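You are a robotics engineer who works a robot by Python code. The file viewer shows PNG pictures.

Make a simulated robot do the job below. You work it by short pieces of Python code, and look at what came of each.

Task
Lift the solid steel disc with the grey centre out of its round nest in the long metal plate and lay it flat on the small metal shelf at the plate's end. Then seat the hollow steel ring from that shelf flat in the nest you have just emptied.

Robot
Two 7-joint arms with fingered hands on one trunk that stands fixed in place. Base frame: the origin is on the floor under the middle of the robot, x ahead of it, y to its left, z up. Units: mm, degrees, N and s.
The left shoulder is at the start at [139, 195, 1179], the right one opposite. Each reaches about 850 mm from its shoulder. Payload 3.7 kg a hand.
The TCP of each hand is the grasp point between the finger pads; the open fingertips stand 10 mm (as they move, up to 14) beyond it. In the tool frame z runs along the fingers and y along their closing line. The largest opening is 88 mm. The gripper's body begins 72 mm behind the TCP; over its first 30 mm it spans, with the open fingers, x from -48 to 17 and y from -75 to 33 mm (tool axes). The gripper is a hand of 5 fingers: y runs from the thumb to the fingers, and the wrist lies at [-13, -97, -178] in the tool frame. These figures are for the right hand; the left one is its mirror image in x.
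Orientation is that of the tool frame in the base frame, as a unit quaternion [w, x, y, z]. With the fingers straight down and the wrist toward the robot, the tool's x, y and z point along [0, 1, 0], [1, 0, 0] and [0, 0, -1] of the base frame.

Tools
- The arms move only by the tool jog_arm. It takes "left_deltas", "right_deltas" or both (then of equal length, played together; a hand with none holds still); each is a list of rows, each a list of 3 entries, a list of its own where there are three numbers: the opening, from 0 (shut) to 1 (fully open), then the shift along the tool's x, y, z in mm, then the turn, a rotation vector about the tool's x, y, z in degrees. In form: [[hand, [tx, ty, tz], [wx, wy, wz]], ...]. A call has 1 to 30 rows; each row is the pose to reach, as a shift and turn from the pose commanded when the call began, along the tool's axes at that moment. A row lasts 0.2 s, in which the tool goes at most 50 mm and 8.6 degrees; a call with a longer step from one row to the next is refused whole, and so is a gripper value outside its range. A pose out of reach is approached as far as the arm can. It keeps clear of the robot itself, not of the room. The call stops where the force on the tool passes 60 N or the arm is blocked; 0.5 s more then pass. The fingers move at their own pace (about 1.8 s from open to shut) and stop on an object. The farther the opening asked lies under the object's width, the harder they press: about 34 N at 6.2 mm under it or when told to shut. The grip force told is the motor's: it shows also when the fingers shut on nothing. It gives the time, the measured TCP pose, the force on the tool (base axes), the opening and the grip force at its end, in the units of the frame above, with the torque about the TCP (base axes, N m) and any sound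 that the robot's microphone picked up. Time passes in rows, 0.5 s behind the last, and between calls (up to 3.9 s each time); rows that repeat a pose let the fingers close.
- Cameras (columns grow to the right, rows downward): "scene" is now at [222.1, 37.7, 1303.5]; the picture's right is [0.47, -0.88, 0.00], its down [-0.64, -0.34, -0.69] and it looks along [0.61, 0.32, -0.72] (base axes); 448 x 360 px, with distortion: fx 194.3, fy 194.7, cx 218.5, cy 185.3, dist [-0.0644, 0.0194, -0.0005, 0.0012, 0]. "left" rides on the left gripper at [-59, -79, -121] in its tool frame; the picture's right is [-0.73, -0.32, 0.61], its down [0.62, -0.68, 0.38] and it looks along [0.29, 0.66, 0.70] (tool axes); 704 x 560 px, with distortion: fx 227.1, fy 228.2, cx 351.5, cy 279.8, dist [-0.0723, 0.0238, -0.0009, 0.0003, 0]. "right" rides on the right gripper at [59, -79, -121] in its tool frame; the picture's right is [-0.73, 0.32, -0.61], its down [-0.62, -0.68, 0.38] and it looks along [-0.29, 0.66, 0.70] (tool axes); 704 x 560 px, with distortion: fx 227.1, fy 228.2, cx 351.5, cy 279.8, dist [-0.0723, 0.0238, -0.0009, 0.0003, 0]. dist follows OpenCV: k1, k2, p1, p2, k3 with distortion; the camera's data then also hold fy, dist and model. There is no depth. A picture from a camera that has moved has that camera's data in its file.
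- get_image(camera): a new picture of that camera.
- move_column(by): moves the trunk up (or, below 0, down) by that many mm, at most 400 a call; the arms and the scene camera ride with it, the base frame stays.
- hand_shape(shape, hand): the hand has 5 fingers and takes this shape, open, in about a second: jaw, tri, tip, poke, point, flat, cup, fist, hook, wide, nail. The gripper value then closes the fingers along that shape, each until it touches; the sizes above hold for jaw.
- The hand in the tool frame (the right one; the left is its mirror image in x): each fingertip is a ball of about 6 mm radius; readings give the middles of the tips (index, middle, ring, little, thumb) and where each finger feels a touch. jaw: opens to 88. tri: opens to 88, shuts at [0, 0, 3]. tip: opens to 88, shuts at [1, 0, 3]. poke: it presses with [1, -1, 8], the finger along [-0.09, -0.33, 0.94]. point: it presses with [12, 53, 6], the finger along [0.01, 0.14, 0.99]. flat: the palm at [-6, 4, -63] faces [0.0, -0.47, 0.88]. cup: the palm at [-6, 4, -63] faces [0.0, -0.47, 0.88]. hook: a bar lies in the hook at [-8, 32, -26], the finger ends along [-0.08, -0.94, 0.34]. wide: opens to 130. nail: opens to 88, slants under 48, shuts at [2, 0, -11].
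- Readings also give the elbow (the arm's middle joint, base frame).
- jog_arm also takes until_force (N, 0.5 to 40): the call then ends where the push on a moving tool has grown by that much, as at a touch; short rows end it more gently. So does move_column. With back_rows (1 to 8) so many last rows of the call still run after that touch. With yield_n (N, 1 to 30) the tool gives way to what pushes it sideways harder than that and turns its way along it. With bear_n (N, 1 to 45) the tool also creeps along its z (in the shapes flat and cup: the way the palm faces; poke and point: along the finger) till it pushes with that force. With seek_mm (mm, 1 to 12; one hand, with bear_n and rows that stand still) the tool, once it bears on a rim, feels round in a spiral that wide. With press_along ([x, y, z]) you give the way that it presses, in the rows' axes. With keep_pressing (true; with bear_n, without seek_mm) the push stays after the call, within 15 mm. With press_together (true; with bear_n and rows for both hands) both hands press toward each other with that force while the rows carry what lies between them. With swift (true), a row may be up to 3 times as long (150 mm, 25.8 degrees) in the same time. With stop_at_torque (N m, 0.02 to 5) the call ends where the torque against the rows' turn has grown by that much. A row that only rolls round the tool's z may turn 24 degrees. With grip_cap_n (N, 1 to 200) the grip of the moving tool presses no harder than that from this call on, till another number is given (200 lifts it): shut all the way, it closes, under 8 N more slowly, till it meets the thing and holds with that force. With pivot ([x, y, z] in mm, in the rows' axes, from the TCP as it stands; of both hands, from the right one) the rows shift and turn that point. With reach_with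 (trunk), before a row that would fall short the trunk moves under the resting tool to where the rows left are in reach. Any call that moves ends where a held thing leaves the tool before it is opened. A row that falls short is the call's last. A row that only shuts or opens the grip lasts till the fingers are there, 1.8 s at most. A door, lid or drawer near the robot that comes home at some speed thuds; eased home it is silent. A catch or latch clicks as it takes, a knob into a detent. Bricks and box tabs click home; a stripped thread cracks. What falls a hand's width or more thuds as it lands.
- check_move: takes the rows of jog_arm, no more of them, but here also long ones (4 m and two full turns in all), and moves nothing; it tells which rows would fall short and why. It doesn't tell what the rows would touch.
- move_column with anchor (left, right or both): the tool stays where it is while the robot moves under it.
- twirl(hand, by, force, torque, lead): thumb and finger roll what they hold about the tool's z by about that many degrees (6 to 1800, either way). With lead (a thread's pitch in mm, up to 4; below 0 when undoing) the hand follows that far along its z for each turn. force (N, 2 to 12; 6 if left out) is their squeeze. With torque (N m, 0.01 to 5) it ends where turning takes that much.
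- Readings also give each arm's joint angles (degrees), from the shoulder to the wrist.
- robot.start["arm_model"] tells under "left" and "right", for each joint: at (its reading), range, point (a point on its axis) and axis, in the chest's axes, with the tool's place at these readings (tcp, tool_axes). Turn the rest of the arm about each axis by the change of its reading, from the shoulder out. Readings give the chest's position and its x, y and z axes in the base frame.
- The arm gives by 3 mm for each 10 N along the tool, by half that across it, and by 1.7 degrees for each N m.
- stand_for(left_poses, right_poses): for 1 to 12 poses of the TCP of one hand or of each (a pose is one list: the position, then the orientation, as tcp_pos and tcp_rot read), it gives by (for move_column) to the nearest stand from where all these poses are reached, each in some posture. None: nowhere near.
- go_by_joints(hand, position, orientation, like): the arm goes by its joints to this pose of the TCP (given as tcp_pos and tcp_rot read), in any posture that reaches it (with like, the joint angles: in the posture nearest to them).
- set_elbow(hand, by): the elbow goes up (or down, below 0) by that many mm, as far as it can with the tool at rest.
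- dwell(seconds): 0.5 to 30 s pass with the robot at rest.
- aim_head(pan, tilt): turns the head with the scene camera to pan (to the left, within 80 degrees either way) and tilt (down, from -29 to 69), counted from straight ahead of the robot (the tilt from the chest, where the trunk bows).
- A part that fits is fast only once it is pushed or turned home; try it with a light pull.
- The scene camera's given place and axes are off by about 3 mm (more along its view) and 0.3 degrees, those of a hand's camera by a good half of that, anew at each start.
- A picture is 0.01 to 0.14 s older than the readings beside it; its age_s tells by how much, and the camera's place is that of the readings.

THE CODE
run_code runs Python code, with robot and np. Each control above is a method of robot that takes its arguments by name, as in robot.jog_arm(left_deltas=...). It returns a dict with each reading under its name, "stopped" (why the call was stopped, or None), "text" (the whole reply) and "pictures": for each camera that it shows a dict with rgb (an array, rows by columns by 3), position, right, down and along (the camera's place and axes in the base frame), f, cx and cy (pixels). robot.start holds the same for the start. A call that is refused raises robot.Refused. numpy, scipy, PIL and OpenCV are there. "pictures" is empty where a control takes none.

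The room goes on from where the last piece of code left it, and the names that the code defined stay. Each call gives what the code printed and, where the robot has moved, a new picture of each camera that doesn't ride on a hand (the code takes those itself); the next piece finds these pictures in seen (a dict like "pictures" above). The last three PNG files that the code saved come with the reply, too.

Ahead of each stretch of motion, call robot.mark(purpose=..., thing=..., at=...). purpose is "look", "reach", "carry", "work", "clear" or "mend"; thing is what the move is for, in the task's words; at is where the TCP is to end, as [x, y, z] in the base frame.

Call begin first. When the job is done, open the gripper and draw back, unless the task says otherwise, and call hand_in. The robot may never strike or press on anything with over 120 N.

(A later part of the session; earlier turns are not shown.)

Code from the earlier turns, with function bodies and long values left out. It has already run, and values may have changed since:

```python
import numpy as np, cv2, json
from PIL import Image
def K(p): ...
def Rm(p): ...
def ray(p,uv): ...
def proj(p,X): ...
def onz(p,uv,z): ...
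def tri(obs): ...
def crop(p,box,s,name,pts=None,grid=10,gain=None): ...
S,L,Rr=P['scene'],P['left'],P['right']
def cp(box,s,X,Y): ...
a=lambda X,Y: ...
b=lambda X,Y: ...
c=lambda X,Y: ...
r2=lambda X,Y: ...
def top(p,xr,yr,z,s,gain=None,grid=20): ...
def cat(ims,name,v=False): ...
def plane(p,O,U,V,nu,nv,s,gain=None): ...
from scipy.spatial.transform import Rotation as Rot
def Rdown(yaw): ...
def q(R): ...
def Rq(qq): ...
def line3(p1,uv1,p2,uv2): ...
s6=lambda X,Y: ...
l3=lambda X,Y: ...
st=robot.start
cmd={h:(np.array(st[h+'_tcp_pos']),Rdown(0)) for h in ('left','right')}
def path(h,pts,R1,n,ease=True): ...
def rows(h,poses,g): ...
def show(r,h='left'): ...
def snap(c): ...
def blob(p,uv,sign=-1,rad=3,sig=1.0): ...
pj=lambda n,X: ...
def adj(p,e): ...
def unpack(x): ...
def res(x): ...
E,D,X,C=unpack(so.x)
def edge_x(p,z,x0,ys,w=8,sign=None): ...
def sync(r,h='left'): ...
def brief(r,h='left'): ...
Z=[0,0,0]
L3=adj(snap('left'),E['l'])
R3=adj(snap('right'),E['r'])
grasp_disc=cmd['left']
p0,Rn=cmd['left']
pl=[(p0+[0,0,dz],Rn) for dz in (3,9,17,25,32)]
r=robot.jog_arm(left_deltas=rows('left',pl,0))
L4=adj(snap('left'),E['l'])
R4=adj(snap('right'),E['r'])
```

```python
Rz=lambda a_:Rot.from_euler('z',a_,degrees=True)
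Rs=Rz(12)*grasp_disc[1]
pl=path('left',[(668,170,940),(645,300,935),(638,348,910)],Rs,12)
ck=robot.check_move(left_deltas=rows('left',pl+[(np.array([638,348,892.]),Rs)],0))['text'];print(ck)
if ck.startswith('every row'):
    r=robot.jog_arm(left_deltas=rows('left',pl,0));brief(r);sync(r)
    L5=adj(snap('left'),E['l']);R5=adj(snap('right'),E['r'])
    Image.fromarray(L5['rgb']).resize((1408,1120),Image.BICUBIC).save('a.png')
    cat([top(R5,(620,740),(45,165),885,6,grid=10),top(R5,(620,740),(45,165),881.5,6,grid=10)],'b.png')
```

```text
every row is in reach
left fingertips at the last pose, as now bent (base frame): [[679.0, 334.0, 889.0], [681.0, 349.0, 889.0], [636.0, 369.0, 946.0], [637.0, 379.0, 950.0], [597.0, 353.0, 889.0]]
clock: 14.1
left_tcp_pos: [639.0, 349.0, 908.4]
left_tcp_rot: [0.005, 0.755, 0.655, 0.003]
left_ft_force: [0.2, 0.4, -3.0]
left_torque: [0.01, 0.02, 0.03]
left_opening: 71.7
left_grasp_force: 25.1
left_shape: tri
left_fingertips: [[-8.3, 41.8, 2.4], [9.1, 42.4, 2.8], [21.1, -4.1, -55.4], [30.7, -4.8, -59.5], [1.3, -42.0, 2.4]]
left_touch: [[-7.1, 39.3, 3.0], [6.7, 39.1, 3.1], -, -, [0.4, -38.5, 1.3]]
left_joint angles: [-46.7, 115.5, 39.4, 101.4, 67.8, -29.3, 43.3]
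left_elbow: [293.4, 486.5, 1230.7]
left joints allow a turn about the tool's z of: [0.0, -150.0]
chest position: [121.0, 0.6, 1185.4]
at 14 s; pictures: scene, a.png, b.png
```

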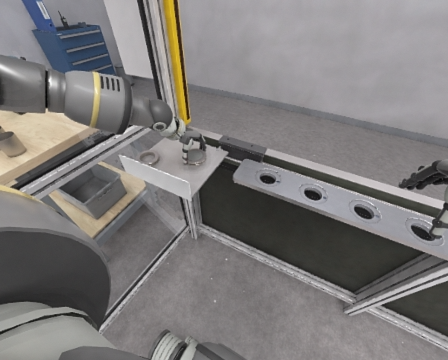

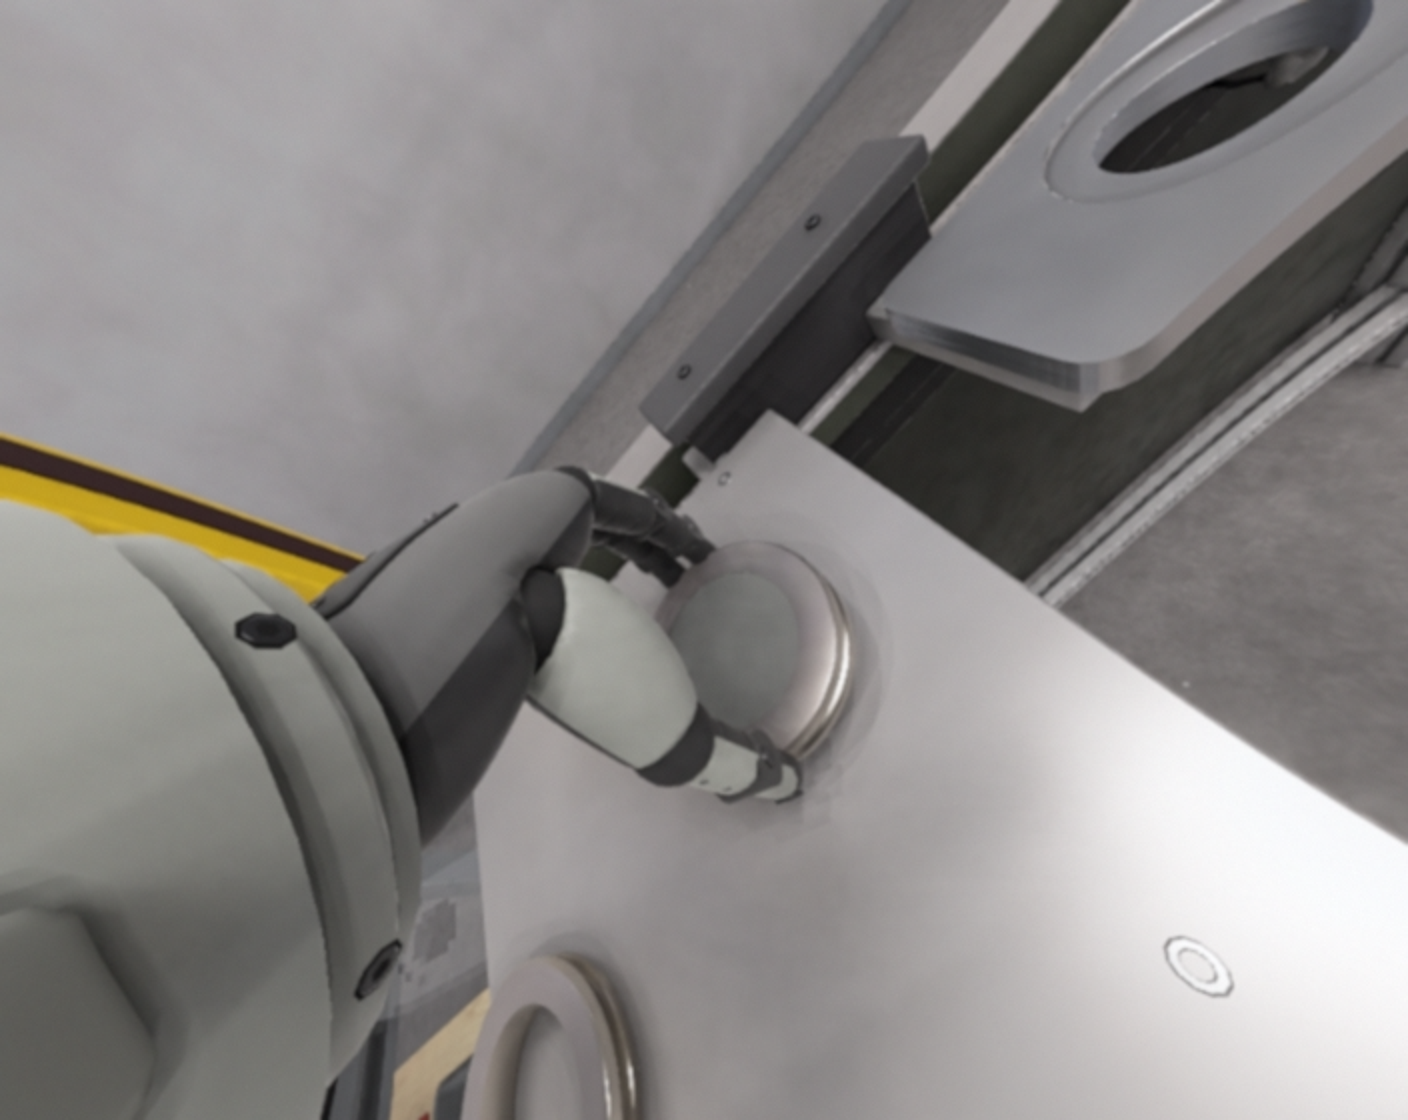

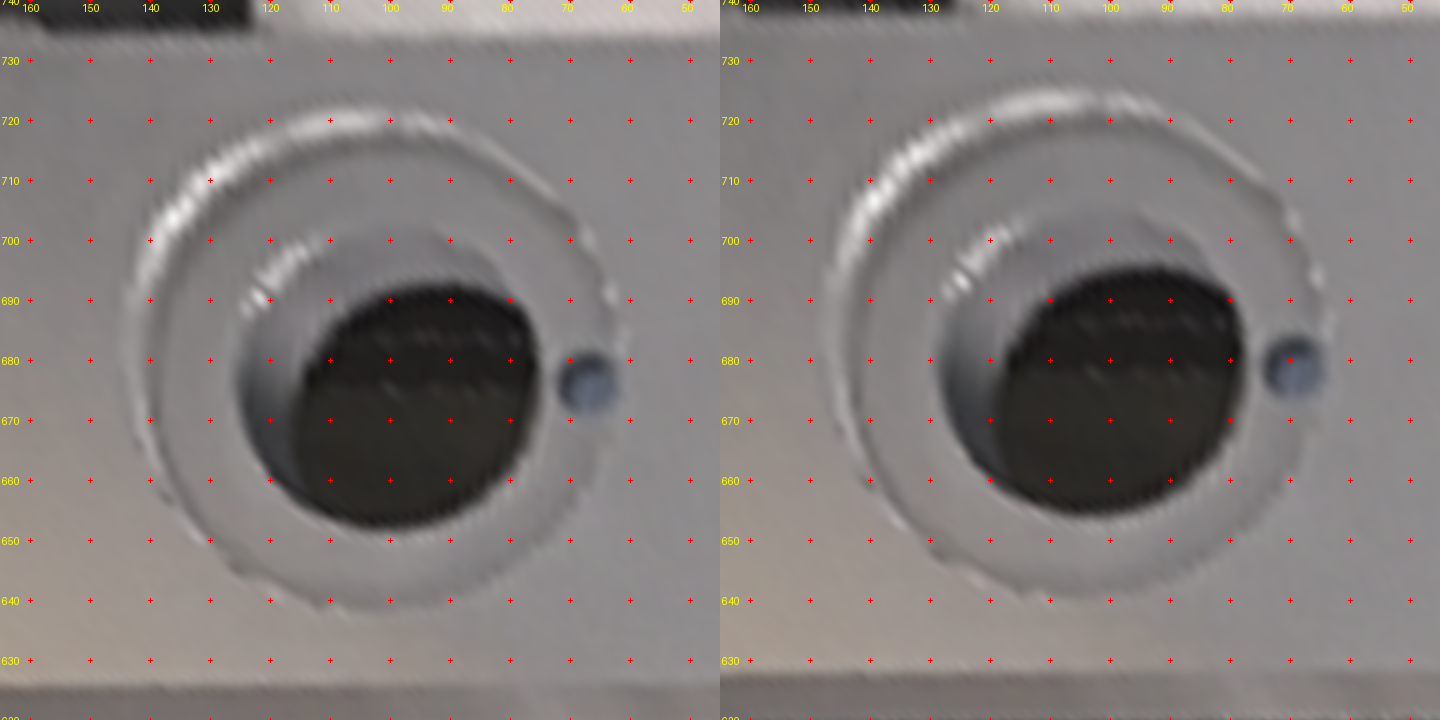

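```python
p0,Rn=cmd['left']
pl=[(np.array([p0[0],p0[1],z]),Rn) for z in (904,900.5,898,896,894,892.5,891,889.5)]
r=robot.jog_arm(left_deltas=rows('left',pl,0),until_force=4.5);brief(r);sync(r)
L6=adj(snap('left'),E['l'])
crop(L6,(300,220,500,440),5,'b.png')
```

```text
clock: 15.9
left_tcp_pos: [638.3, 346.2, 896.9]
left_tcp_rot: [0.004, 0.756, 0.655, 0.002]
left_ft_force: [-0.3, 0.2, -0.8]
left_torque: [0.01, 0.04, 0.01]
left_opening: 71.7
left_grasp_force: 24.8
left_shape: tri
left_fingertips: [[-7.3, 41.6, 3.3], [7.9, 41.8, 2.9], [21.1, -4.1, -55.4], [30.7, -4.8, -59.5], [-0.2, -42.8, 2.5]]
left_touch: [[-6.8, 39.0, 3.3], [7.4, 38.4, 3.8], -, -, [0.0, -38.9, 0.9]]
left_joint angles: [-48.5, 116.3, 39.4, 100.8, 65.8, -28.0, 45.4]
left_elbow: [298.0, 485.3, 1224.7]
left joints allow a turn about the tool's z of: [0.0, -150.0]
chest position: [120.8, 0.6, 1185.4]
stopped in row 7 (left hand): the force on the tool changed by as much as was asked; the commanded pose now lies on the row's line, as far along as the tool got
at 16 s; pictures: scene, b.png
```

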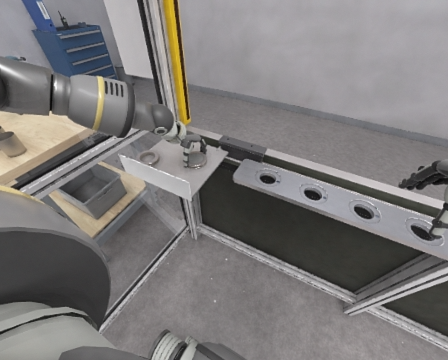

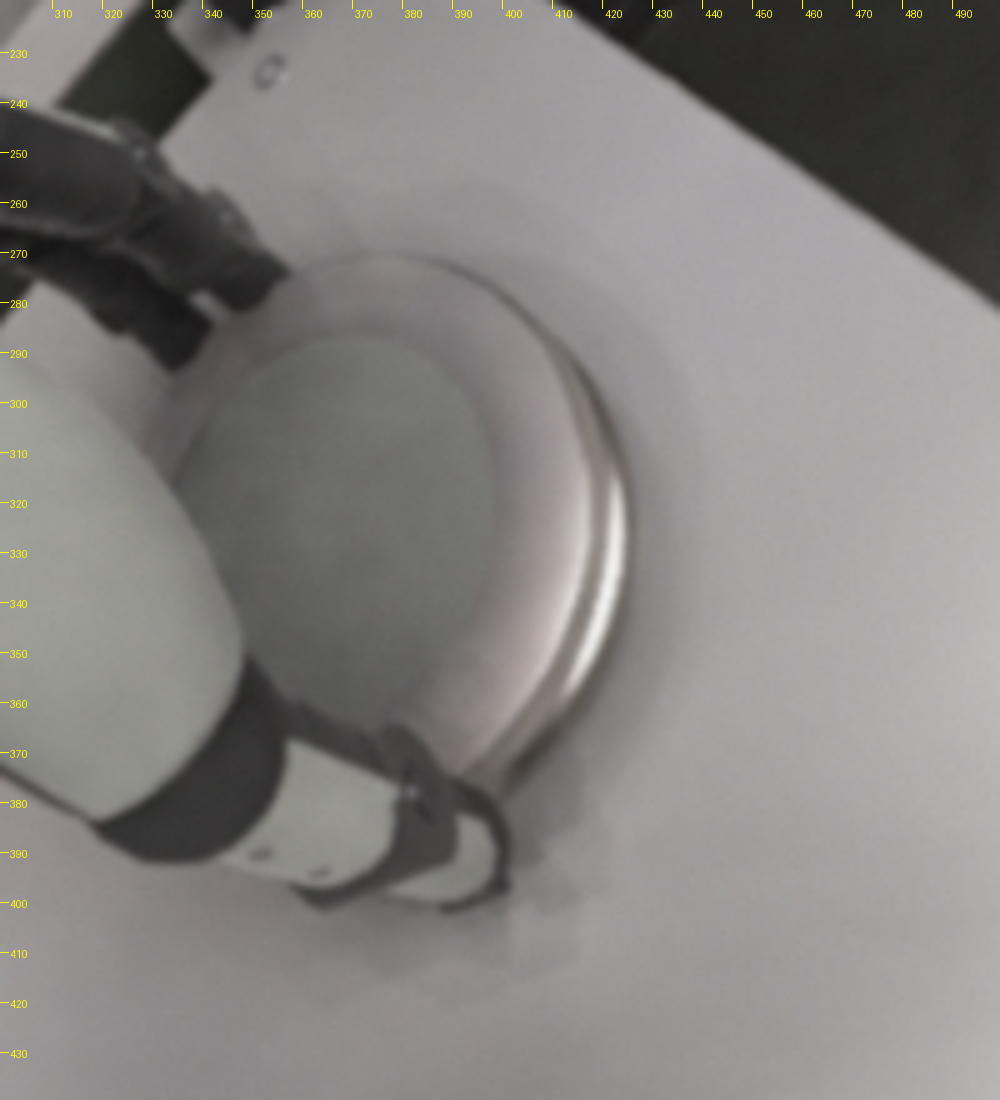

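```python
place_disc=cmd['left']
cat([top(p,(490,650),(420,580),896,4,grid=10) for p in (L5,C['L0'],C['S0'])],'a.png')
cat([top(C[n],(100,850),(480,700),40,1.3,grid=50) for n in ('L0','R0','R1','S0','L1')],'b.png')
cat([top(C[n],(100,850),(480,700),940,1.3,grid=50) for n in ('L0','S0')]+[top(C[n],(100,850),(480,700),980,1.3,grid=50) for n in ('L0','S0')],'c.png')
print('lip top right',tri([(C['R0'],r2(188,548)),(C['L0'],b(704,601)),(C['S0'],c(472,432))]))
print('lip top left',tri([(C['L0'],b(75,1117)),(C['S0'],c(50,260))]))
print(tri([(C['S0'],s6(990,297)),(C['L0'],l3(165,118))]))
print(line3(C['S0'],[s6(1012,358),s6(240,835)],C['L0'],[l3(355,660),l3(475,1135)]))
```

```text
lip top right (array([499.27373644, 271.83100242, 944.96266638]), [array([-0.5,  0.2]), array([-0.5, -0.3]), array([0.1, 0.1])])
lip top left (array([498.35659027, 534.75772541, 946.24923104]), [array([-0.2, -0.2]), array([-0.1,  0.1])])
(array([761.63491405, 558.31012964, 974.47873211]), [array([-0.1, -0.7]), array([1. , 0.6])])
[[250. 595. 929.]
 [400. 577. 933.]
 [550. 559. 937.]
 [700. 542. 940.]
 [780. 532. 942.]]
at 16 s; pictures: a.png, b.png, c.png
```

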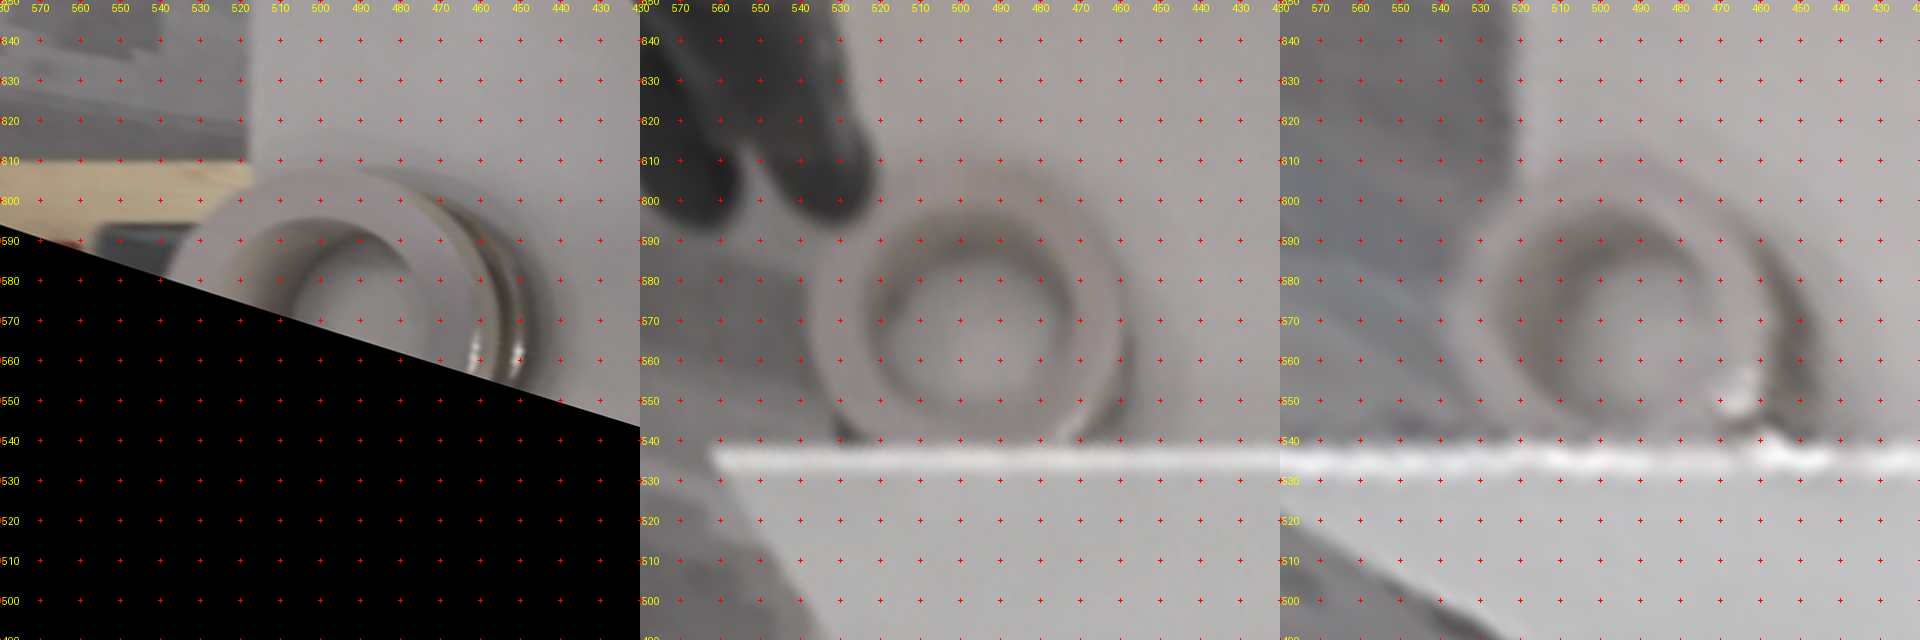

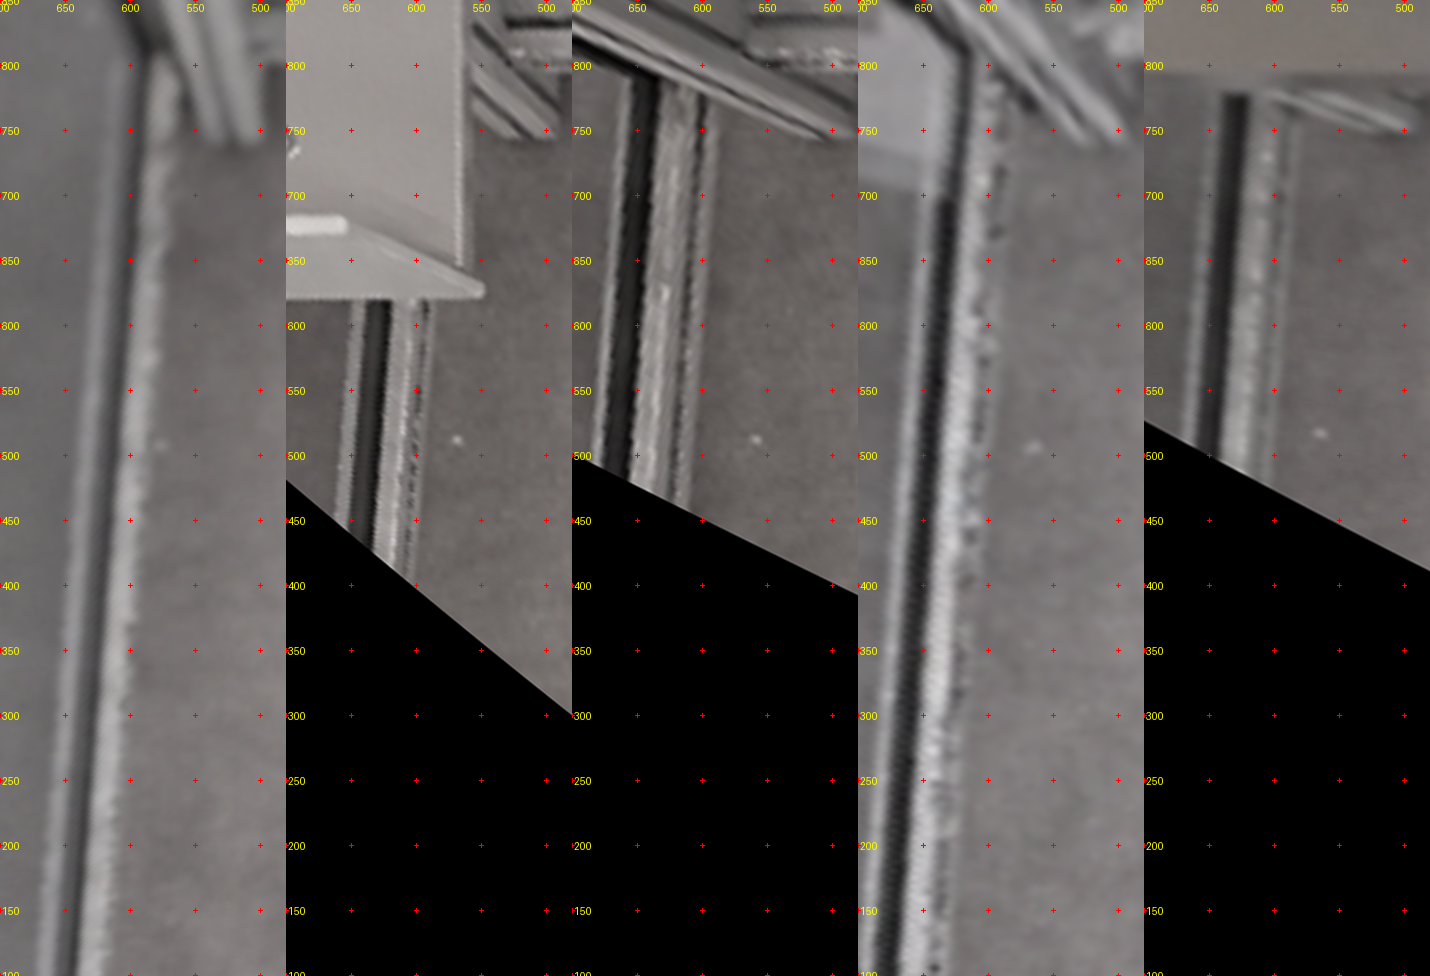

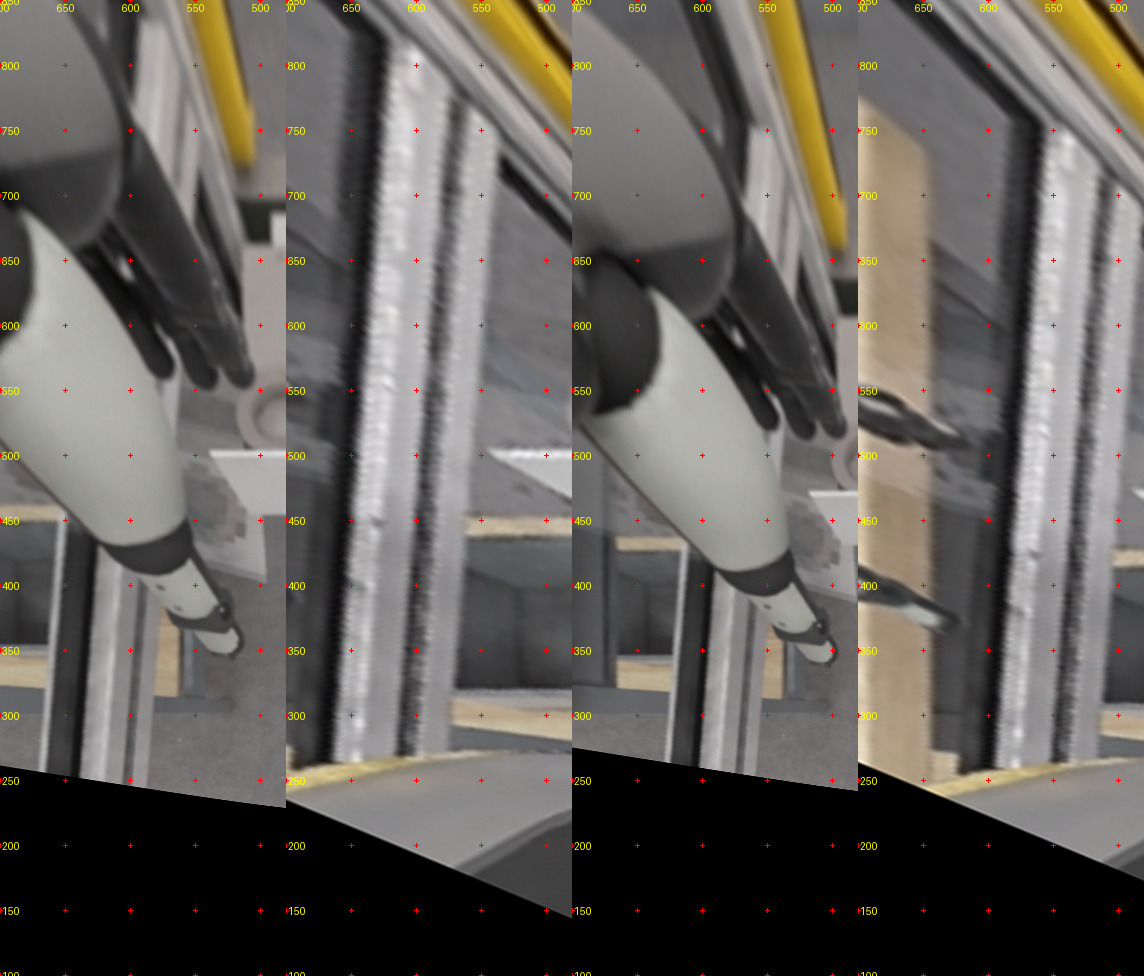

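```python
p0,Rn=cmd['left']
pl=[(p0,Rn),(p0,Rn),(p0+[0,0,9],Rn),(p0+[0,0,22],Rn)]
robot.mark(purpose='clear',thing='solid steel disc',at=[float(v) for v in p0+[0,0,22]])
r=robot.jog_arm(left_deltas=rows('left',pl,1));brief(r);sync(r)
robot.mark(purpose='reach',thing='hollow steel ring',at=[571,498,897])
pl=path('left',[(622,385,936),(582,475,934),(571.5,498,915)],Rdown(0),9)
ck=robot.check_move(left_deltas=rows('left',pl+[(np.array([571.5,498,895.]),Rdown(0))],1))['text'];print(ck)
if ck.startswith('every row') and r['left_opening']>84:
    r=robot.jog_arm(left_deltas=rows('left',pl,1));brief(r);sync(r)
    L7=adj(snap('left'),E['l'])
    Image.fromarray(L7['rgb']).resize((1408,1120),Image.BICUBIC).save('a.png')
    cat([top(L7,(510,630),(438,558),895.5,7,grid=10),top(L7,(510,630),(438,558),884,7,grid=10)],'b.png')
```

```text
clock: 18.2
left_tcp_pos: [637.5, 348.1, 919.0]
left_tcp_rot: [0.005, 0.755, 0.655, 0.003]
left_ft_force: [-0.4, -0.4, 0.9]
left_torque: [0.03, -0.01, -0.01]
left_opening: 85.4
left_grasp_force: 0.1
left_shape: tri
left_fingertips: [[-7.9, 48.5, 1.9], [7.5, 49.7, 2.8], [21.4, -5.5, -47.5], [30.8, -7.1, -51.9], [-0.6, -50.2, 1.4]]
left_joint angles: [-44.8, 115.3, 38.9, 102.2, 69.2, -30.3, 42.4]
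left_elbow: [290.2, 489.2, 1232.1]
left joints allow a turn about the tool's z of: [0.0, -160.0]
chest position: [120.7, 0.5, 1185.5]
every row is in reach
left fingertips at the last pose, as now bent (base frame): [[621.0, 489.0, 894.0], [622.0, 505.0, 893.0], [566.0, 518.0, 943.0], [565.0, 528.0, 948.0], [522.0, 497.0, 895.0]]
clock: 20.5
left_tcp_pos: [571.4, 496.8, 916.3]
left_tcp_rot: [-0.002, 0.706, 0.708, -0.001]
left_ft_force: [0.2, 0.4, -0.2]
left_torque: [0.02, 0.02, 0.01]
left_opening: 85.4
left_grasp_force: 0.0
left_shape: tri
left_fingertips: [[-7.9, 48.5, 1.9], [7.5, 49.7, 2.8], [21.4, -5.5, -47.5], [30.8, -7.1, -51.9], [-0.6, -50.2, 1.4]]
left_joint angles: [-31.8, 92.8, 32.8, 97.3, 80.4, -37.5, 14.9]
left_elbow: [178.8, 528.2, 1180.3]
left joints allow a turn about the tool's z of: [150.0, -180.0]
chest position: [120.6, 0.5, 1185.5]
at 20 s; pictures: scene, a.png, b.png
```

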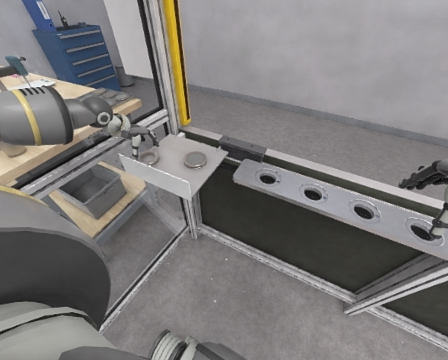

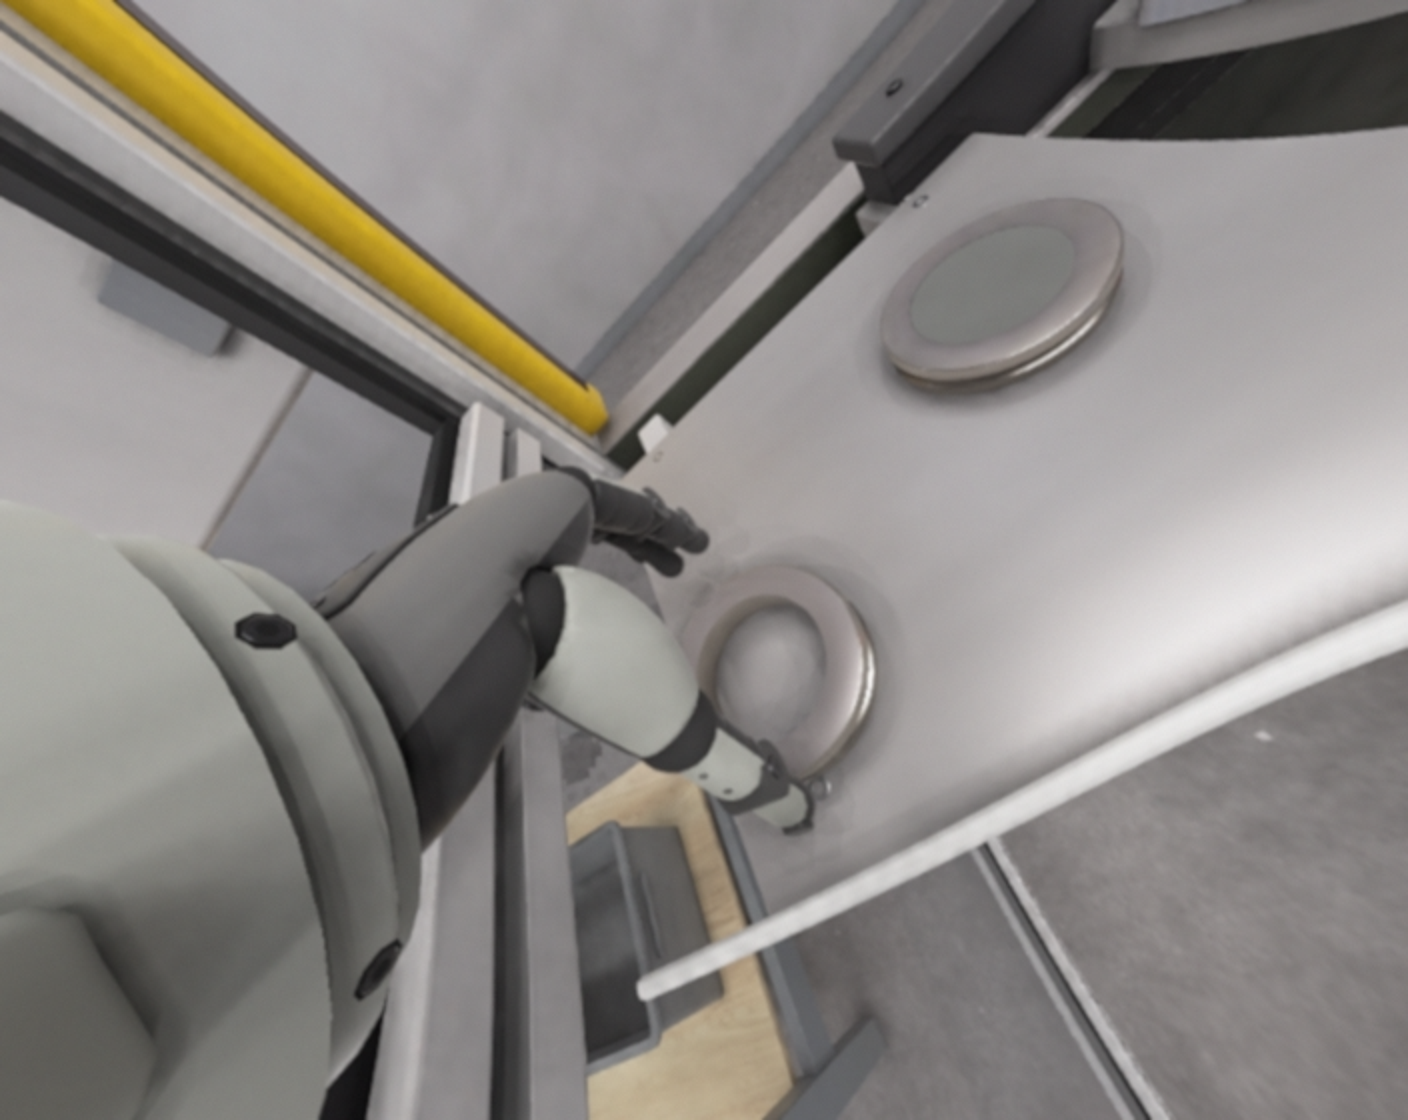

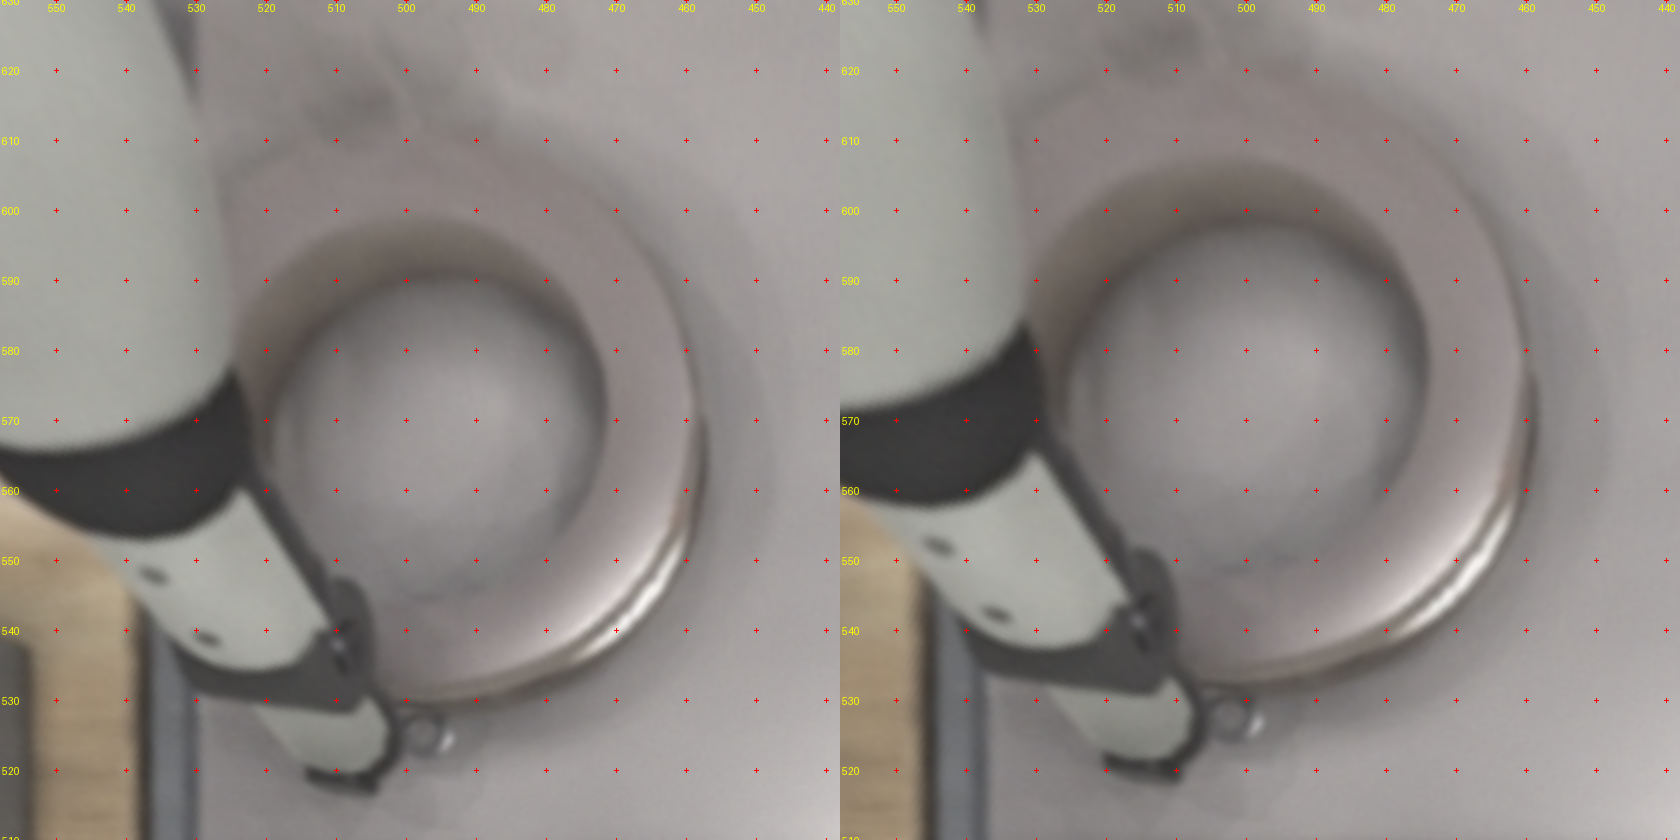

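```python
p0,Rn=cmd['left']
tgt=np.array([571.9,498.5,896.2])
pl=[(p0+(tgt-p0)*np.array([min(1,s*2),min(1,s*2),s]),Rn) for s in (.25,.55,.8,.95,1)]
r=robot.jog_arm(left_deltas=rows('left',pl,1),until_force=4);brief(r);sync(r)
if r['stopped'] is None:
    r=robot.jog_arm(left_deltas=[[0,Z,Z]]*2,grip_cap_n=22);brief(r);sync(r)
L8=adj(snap('left'),E['l'])
crop(L8,(300,220,500,440),5,'b.png')
```

```text
clock: 21.9
left_tcp_pos: [572.9, 499.5, 897.3]
left_tcp_rot: [-0.003, 0.707, 0.707, -0.002]
left_ft_force: [1.3, -1.3, -0.2]
left_torque: [0.01, 0.02, 0.02]
left_opening: 85.4
left_grasp_force: 0.0
left_shape: tri
left_fingertips: [[-7.9, 48.5, 1.9], [7.5, 49.7, 2.8], [21.4, -5.5, -47.5], [30.8, -7.1, -51.9], [-0.6, -50.2, 1.4]]
left_joint angles: [-34.5, 94.9, 30.7, 95.7, 80.9, -32.6, 15.6]
left_elbow: [188.2, 526.2, 1185.2]
left joints allow a turn about the tool's z of: [0.0, -190.0]
chest position: [120.7, 0.5, 1185.5]
clock: 23.2
left_tcp_pos: [572.6, 499.4, 897.7]
left_tcp_rot: [-0.002, 0.707, 0.707, -0.001]
left_ft_force: [-0.7, 0.8, 0.8]
left_mean force: [-0.19, -0.17, -0.07]
left_torque: [0.0, 0.0, -0.03]
left_opening: 72.3
left_grasp_force: 21.9
left_shape: tri
left_fingertips: [[-8.0, 41.2, 3.5], [7.1, 39.7, 2.9], [20.6, -5.8, -48.5], [29.7, -7.1, -54.2], [1.3, -44.5, 1.7]]
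left_touch: [[-7.4, 36.9, 2.5], [7.3, 36.2, 2.8], -, -, [-0.1, -41.8, 0.0]]
left_joint angles: [-34.4, 94.8, 30.8, 95.7, 80.9, -32.6, 15.6]
left_elbow: [188.2, 526.2, 1185.2]
left joints allow a turn about the tool's z of: [0.0, -190.0]
chest position: [119.3, -1.1, 1186.2]
at 23 s; pictures: scene, b.png
```

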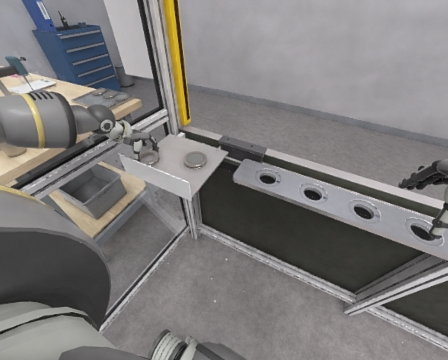

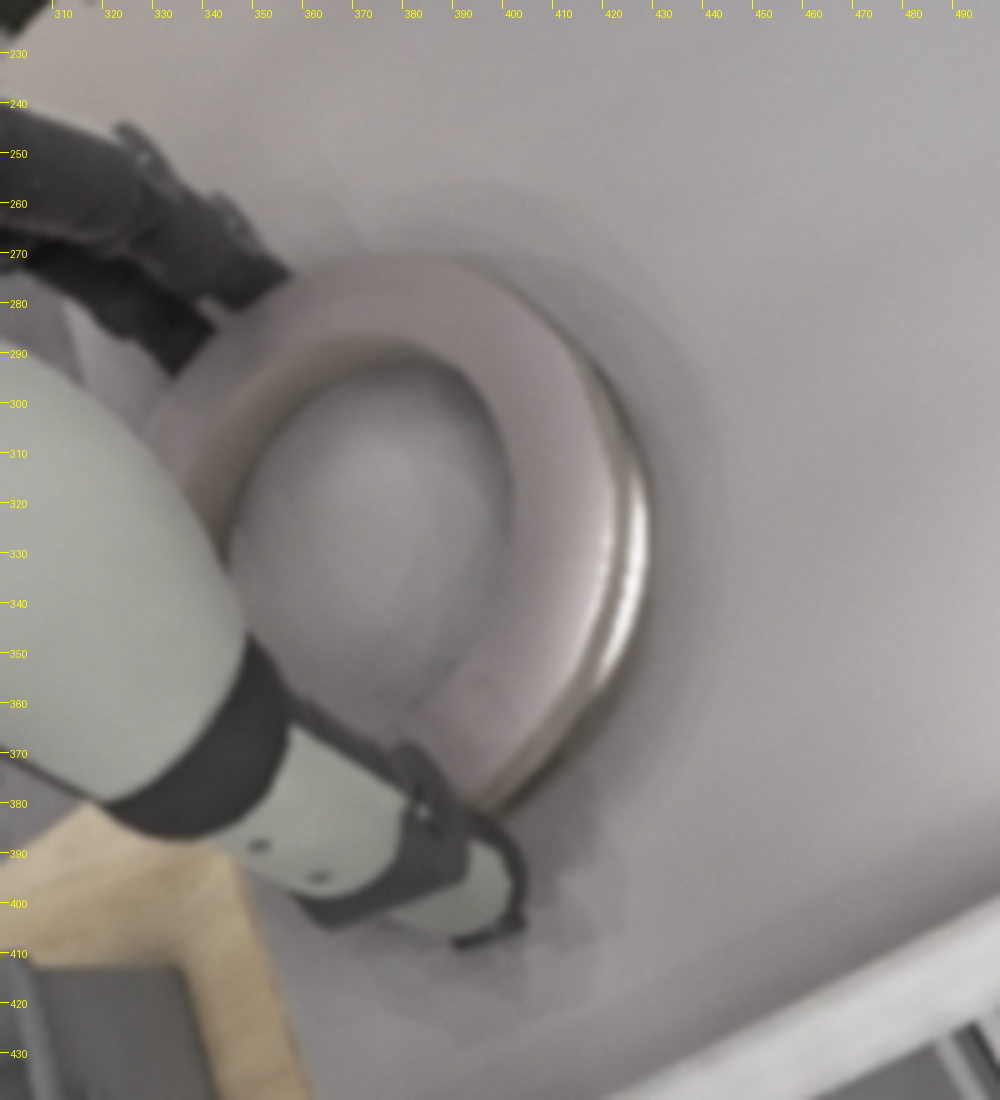

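```python
grasp_ring=cmd['left']
robot.mark(purpose='carry',thing='hollow steel ring',at=[682,104,894])
p0,Rn=cmd['left']
pl=[(p0+[dx,0,dz],Rn) for dx,dz in ((0,3),(0,9),(1,17),(3,26),(5,34))]
r=robot.jog_arm(left_deltas=rows('left',pl,0));brief(r);sync(r)
L9=adj(snap('left'),E['l'])
crop(L9,(300,220,500,440),5,'b.png')
# views in the tool frame: where the ring sits in the hand against where the disc sat
def intool(p):
    q_=dict(p);Rc=np.array([[-0.73,-0.32,0.61],[0.62,-0.68,0.38],[0.29,0.66,0.70]])
    return q_
Rt0=Rq(st['left_tcp_rot']);camT=dict(L)
camT['position']=Rt0.inv().apply(L['position']-np.array(st['left_tcp_pos']))
for k in ('right','down','along'):camT[k]=Rt0.inv().apply(L[k])
print(camT['position'])
Mx=np.array([[0,1,0],[1,0,0],[0,0,-1.]])
for k in ('position','right','down','along'):camT[k]=Mx@camT[k]
camT=adj(camT,E['l'])
def TV(p): q_=dict(camT);q_['rgb']=p['rgb'];return q_
cat([top(TV(p),(-55,55),(-55,45),-1.5,6,grid=10) for p in (L3,L8,L9)],'a.png')
```

```text
clock: 24.5
left_tcp_pos: [573.2, 499.0, 912.7]
left_tcp_rot: [-0.003, 0.707, 0.707, -0.002]
left_ft_force: [-0.4, -0.3, 0.1]
left_torque: [-0.02, 0.03, -0.02]
left_opening: 13.0
left_grasp_force: 0.0
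left_shape: tri
left_fingertips: [[-7.3, 12.7, 4.0], [7.1, 16.8, 2.6], [21.0, -5.8, -47.1], [31.0, -6.4, -53.5], [0.0, -10.2, 1.8]]
left_joint angles: [-31.6, 93.6, 31.6, 96.6, 81.1, -36.3, 14.6]
left_elbow: [181.5, 526.3, 1185.8]
left joints allow a turn about the tool's z of: [150.0, -180.0]
chest position: [119.8, -0.7, 1185.4]
stopped in row 5 (left hand): the held thing left the tool; the commanded pose is now the measured one
[ -59.27157594  -76.37157594 -121.20838532]
at 25 s; pictures: scene, b.png, a.png
```

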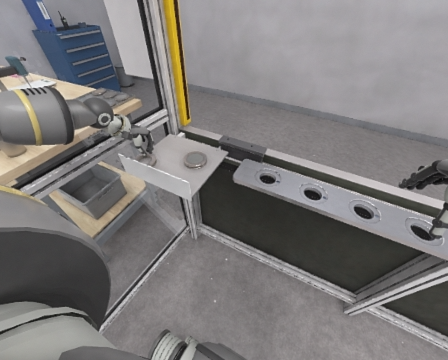

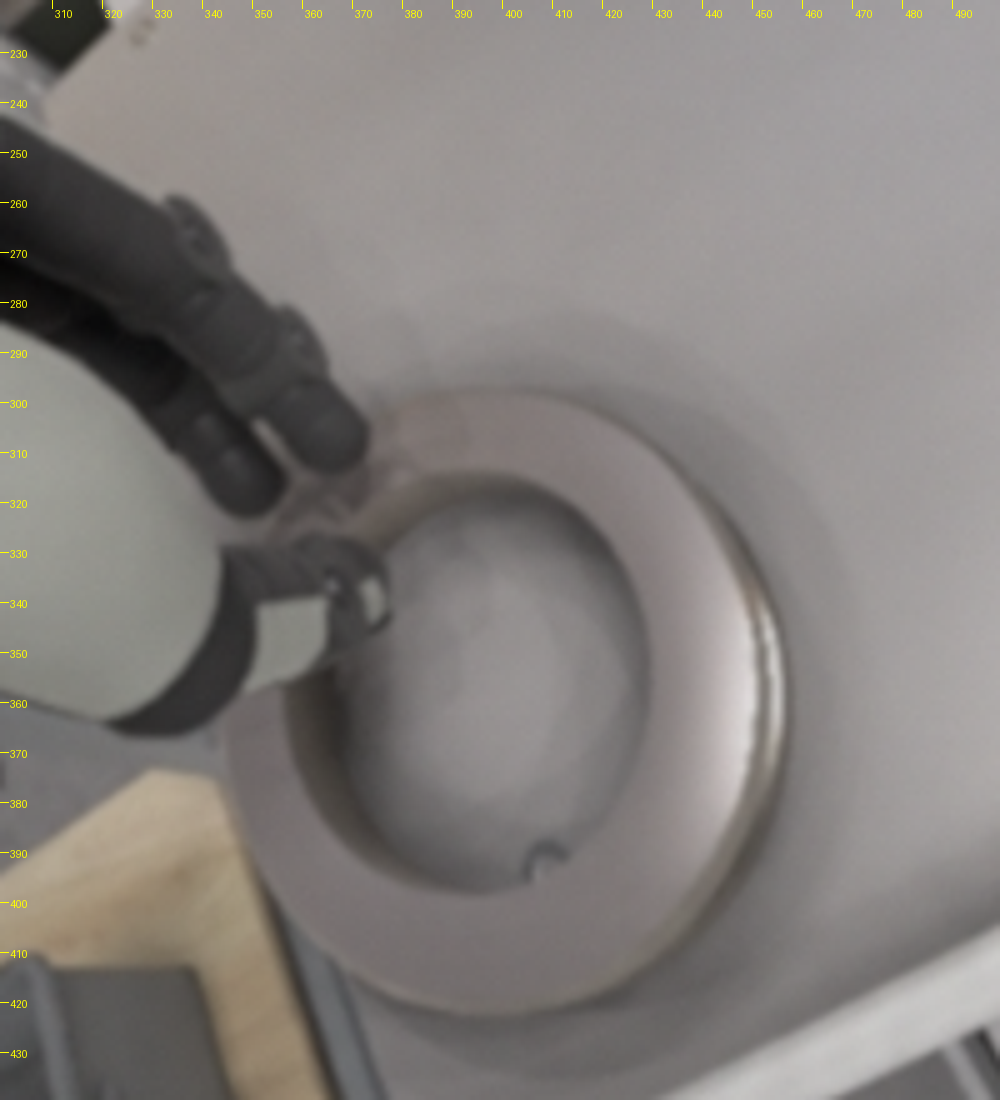

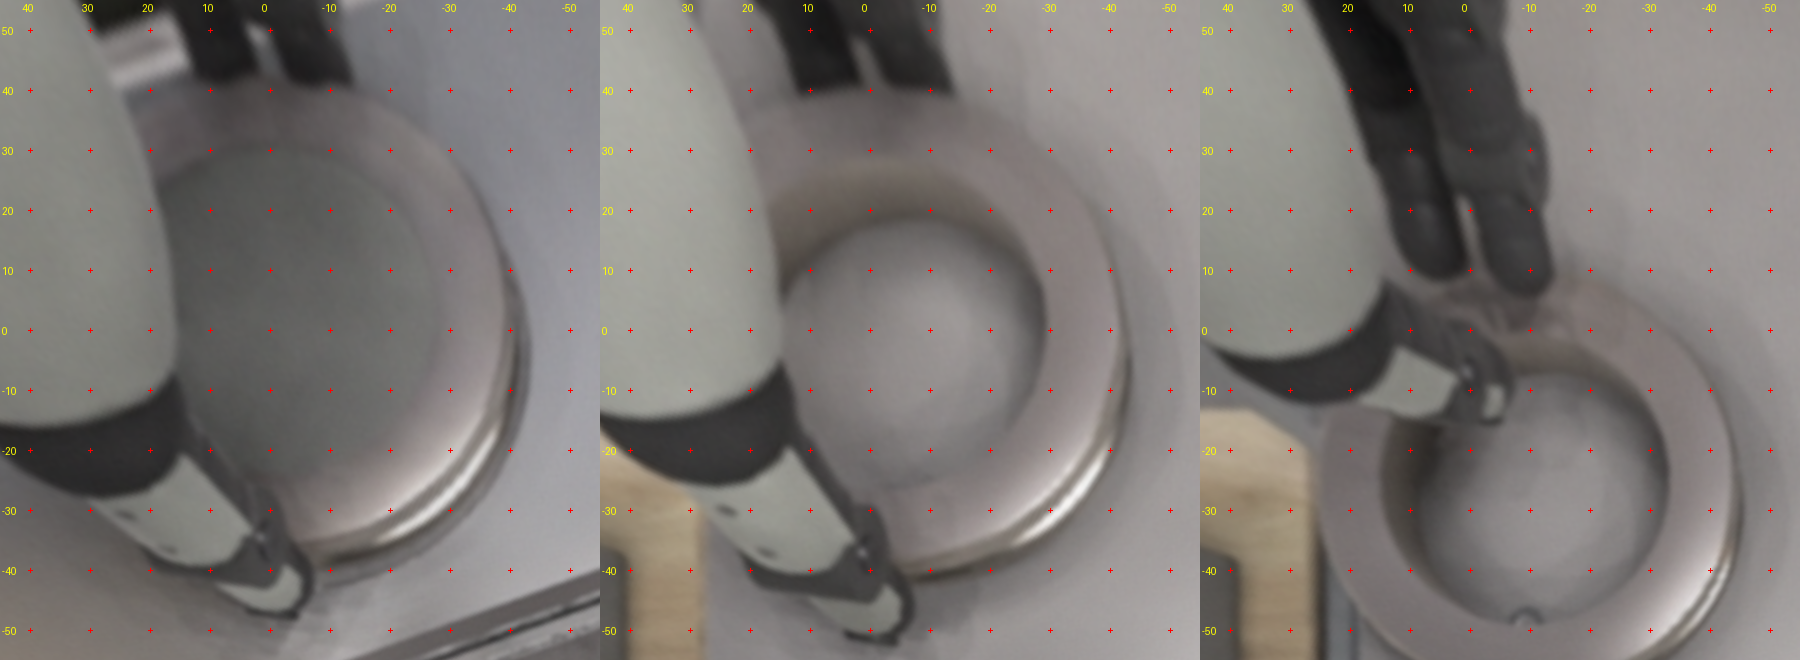

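```python
L9=adj(snap('left'),E['l'])
cat([top(L9,(490,610),(438,558),895.5,7,grid=10),top(L9,(470,590),(438,558),945.5,7,grid=10)],'b.png')
Image.fromarray(L9['rgb']).resize((1408,1120),Image.BICUBIC).save('a.png')
cat([top(L7,(380,780),(500,640),927,2.4,grid=20),top(L7,(380,780),(500,640),967,2.4,grid=20),top(C['S0'],(380,780),(500,640),927,2.4,grid=20),top(C['S0'],(380,780),(500,640),967,2.4,grid=20)],'c.png')
```

```text
at 25 s; pictures: b.png, a.png, c.png
```

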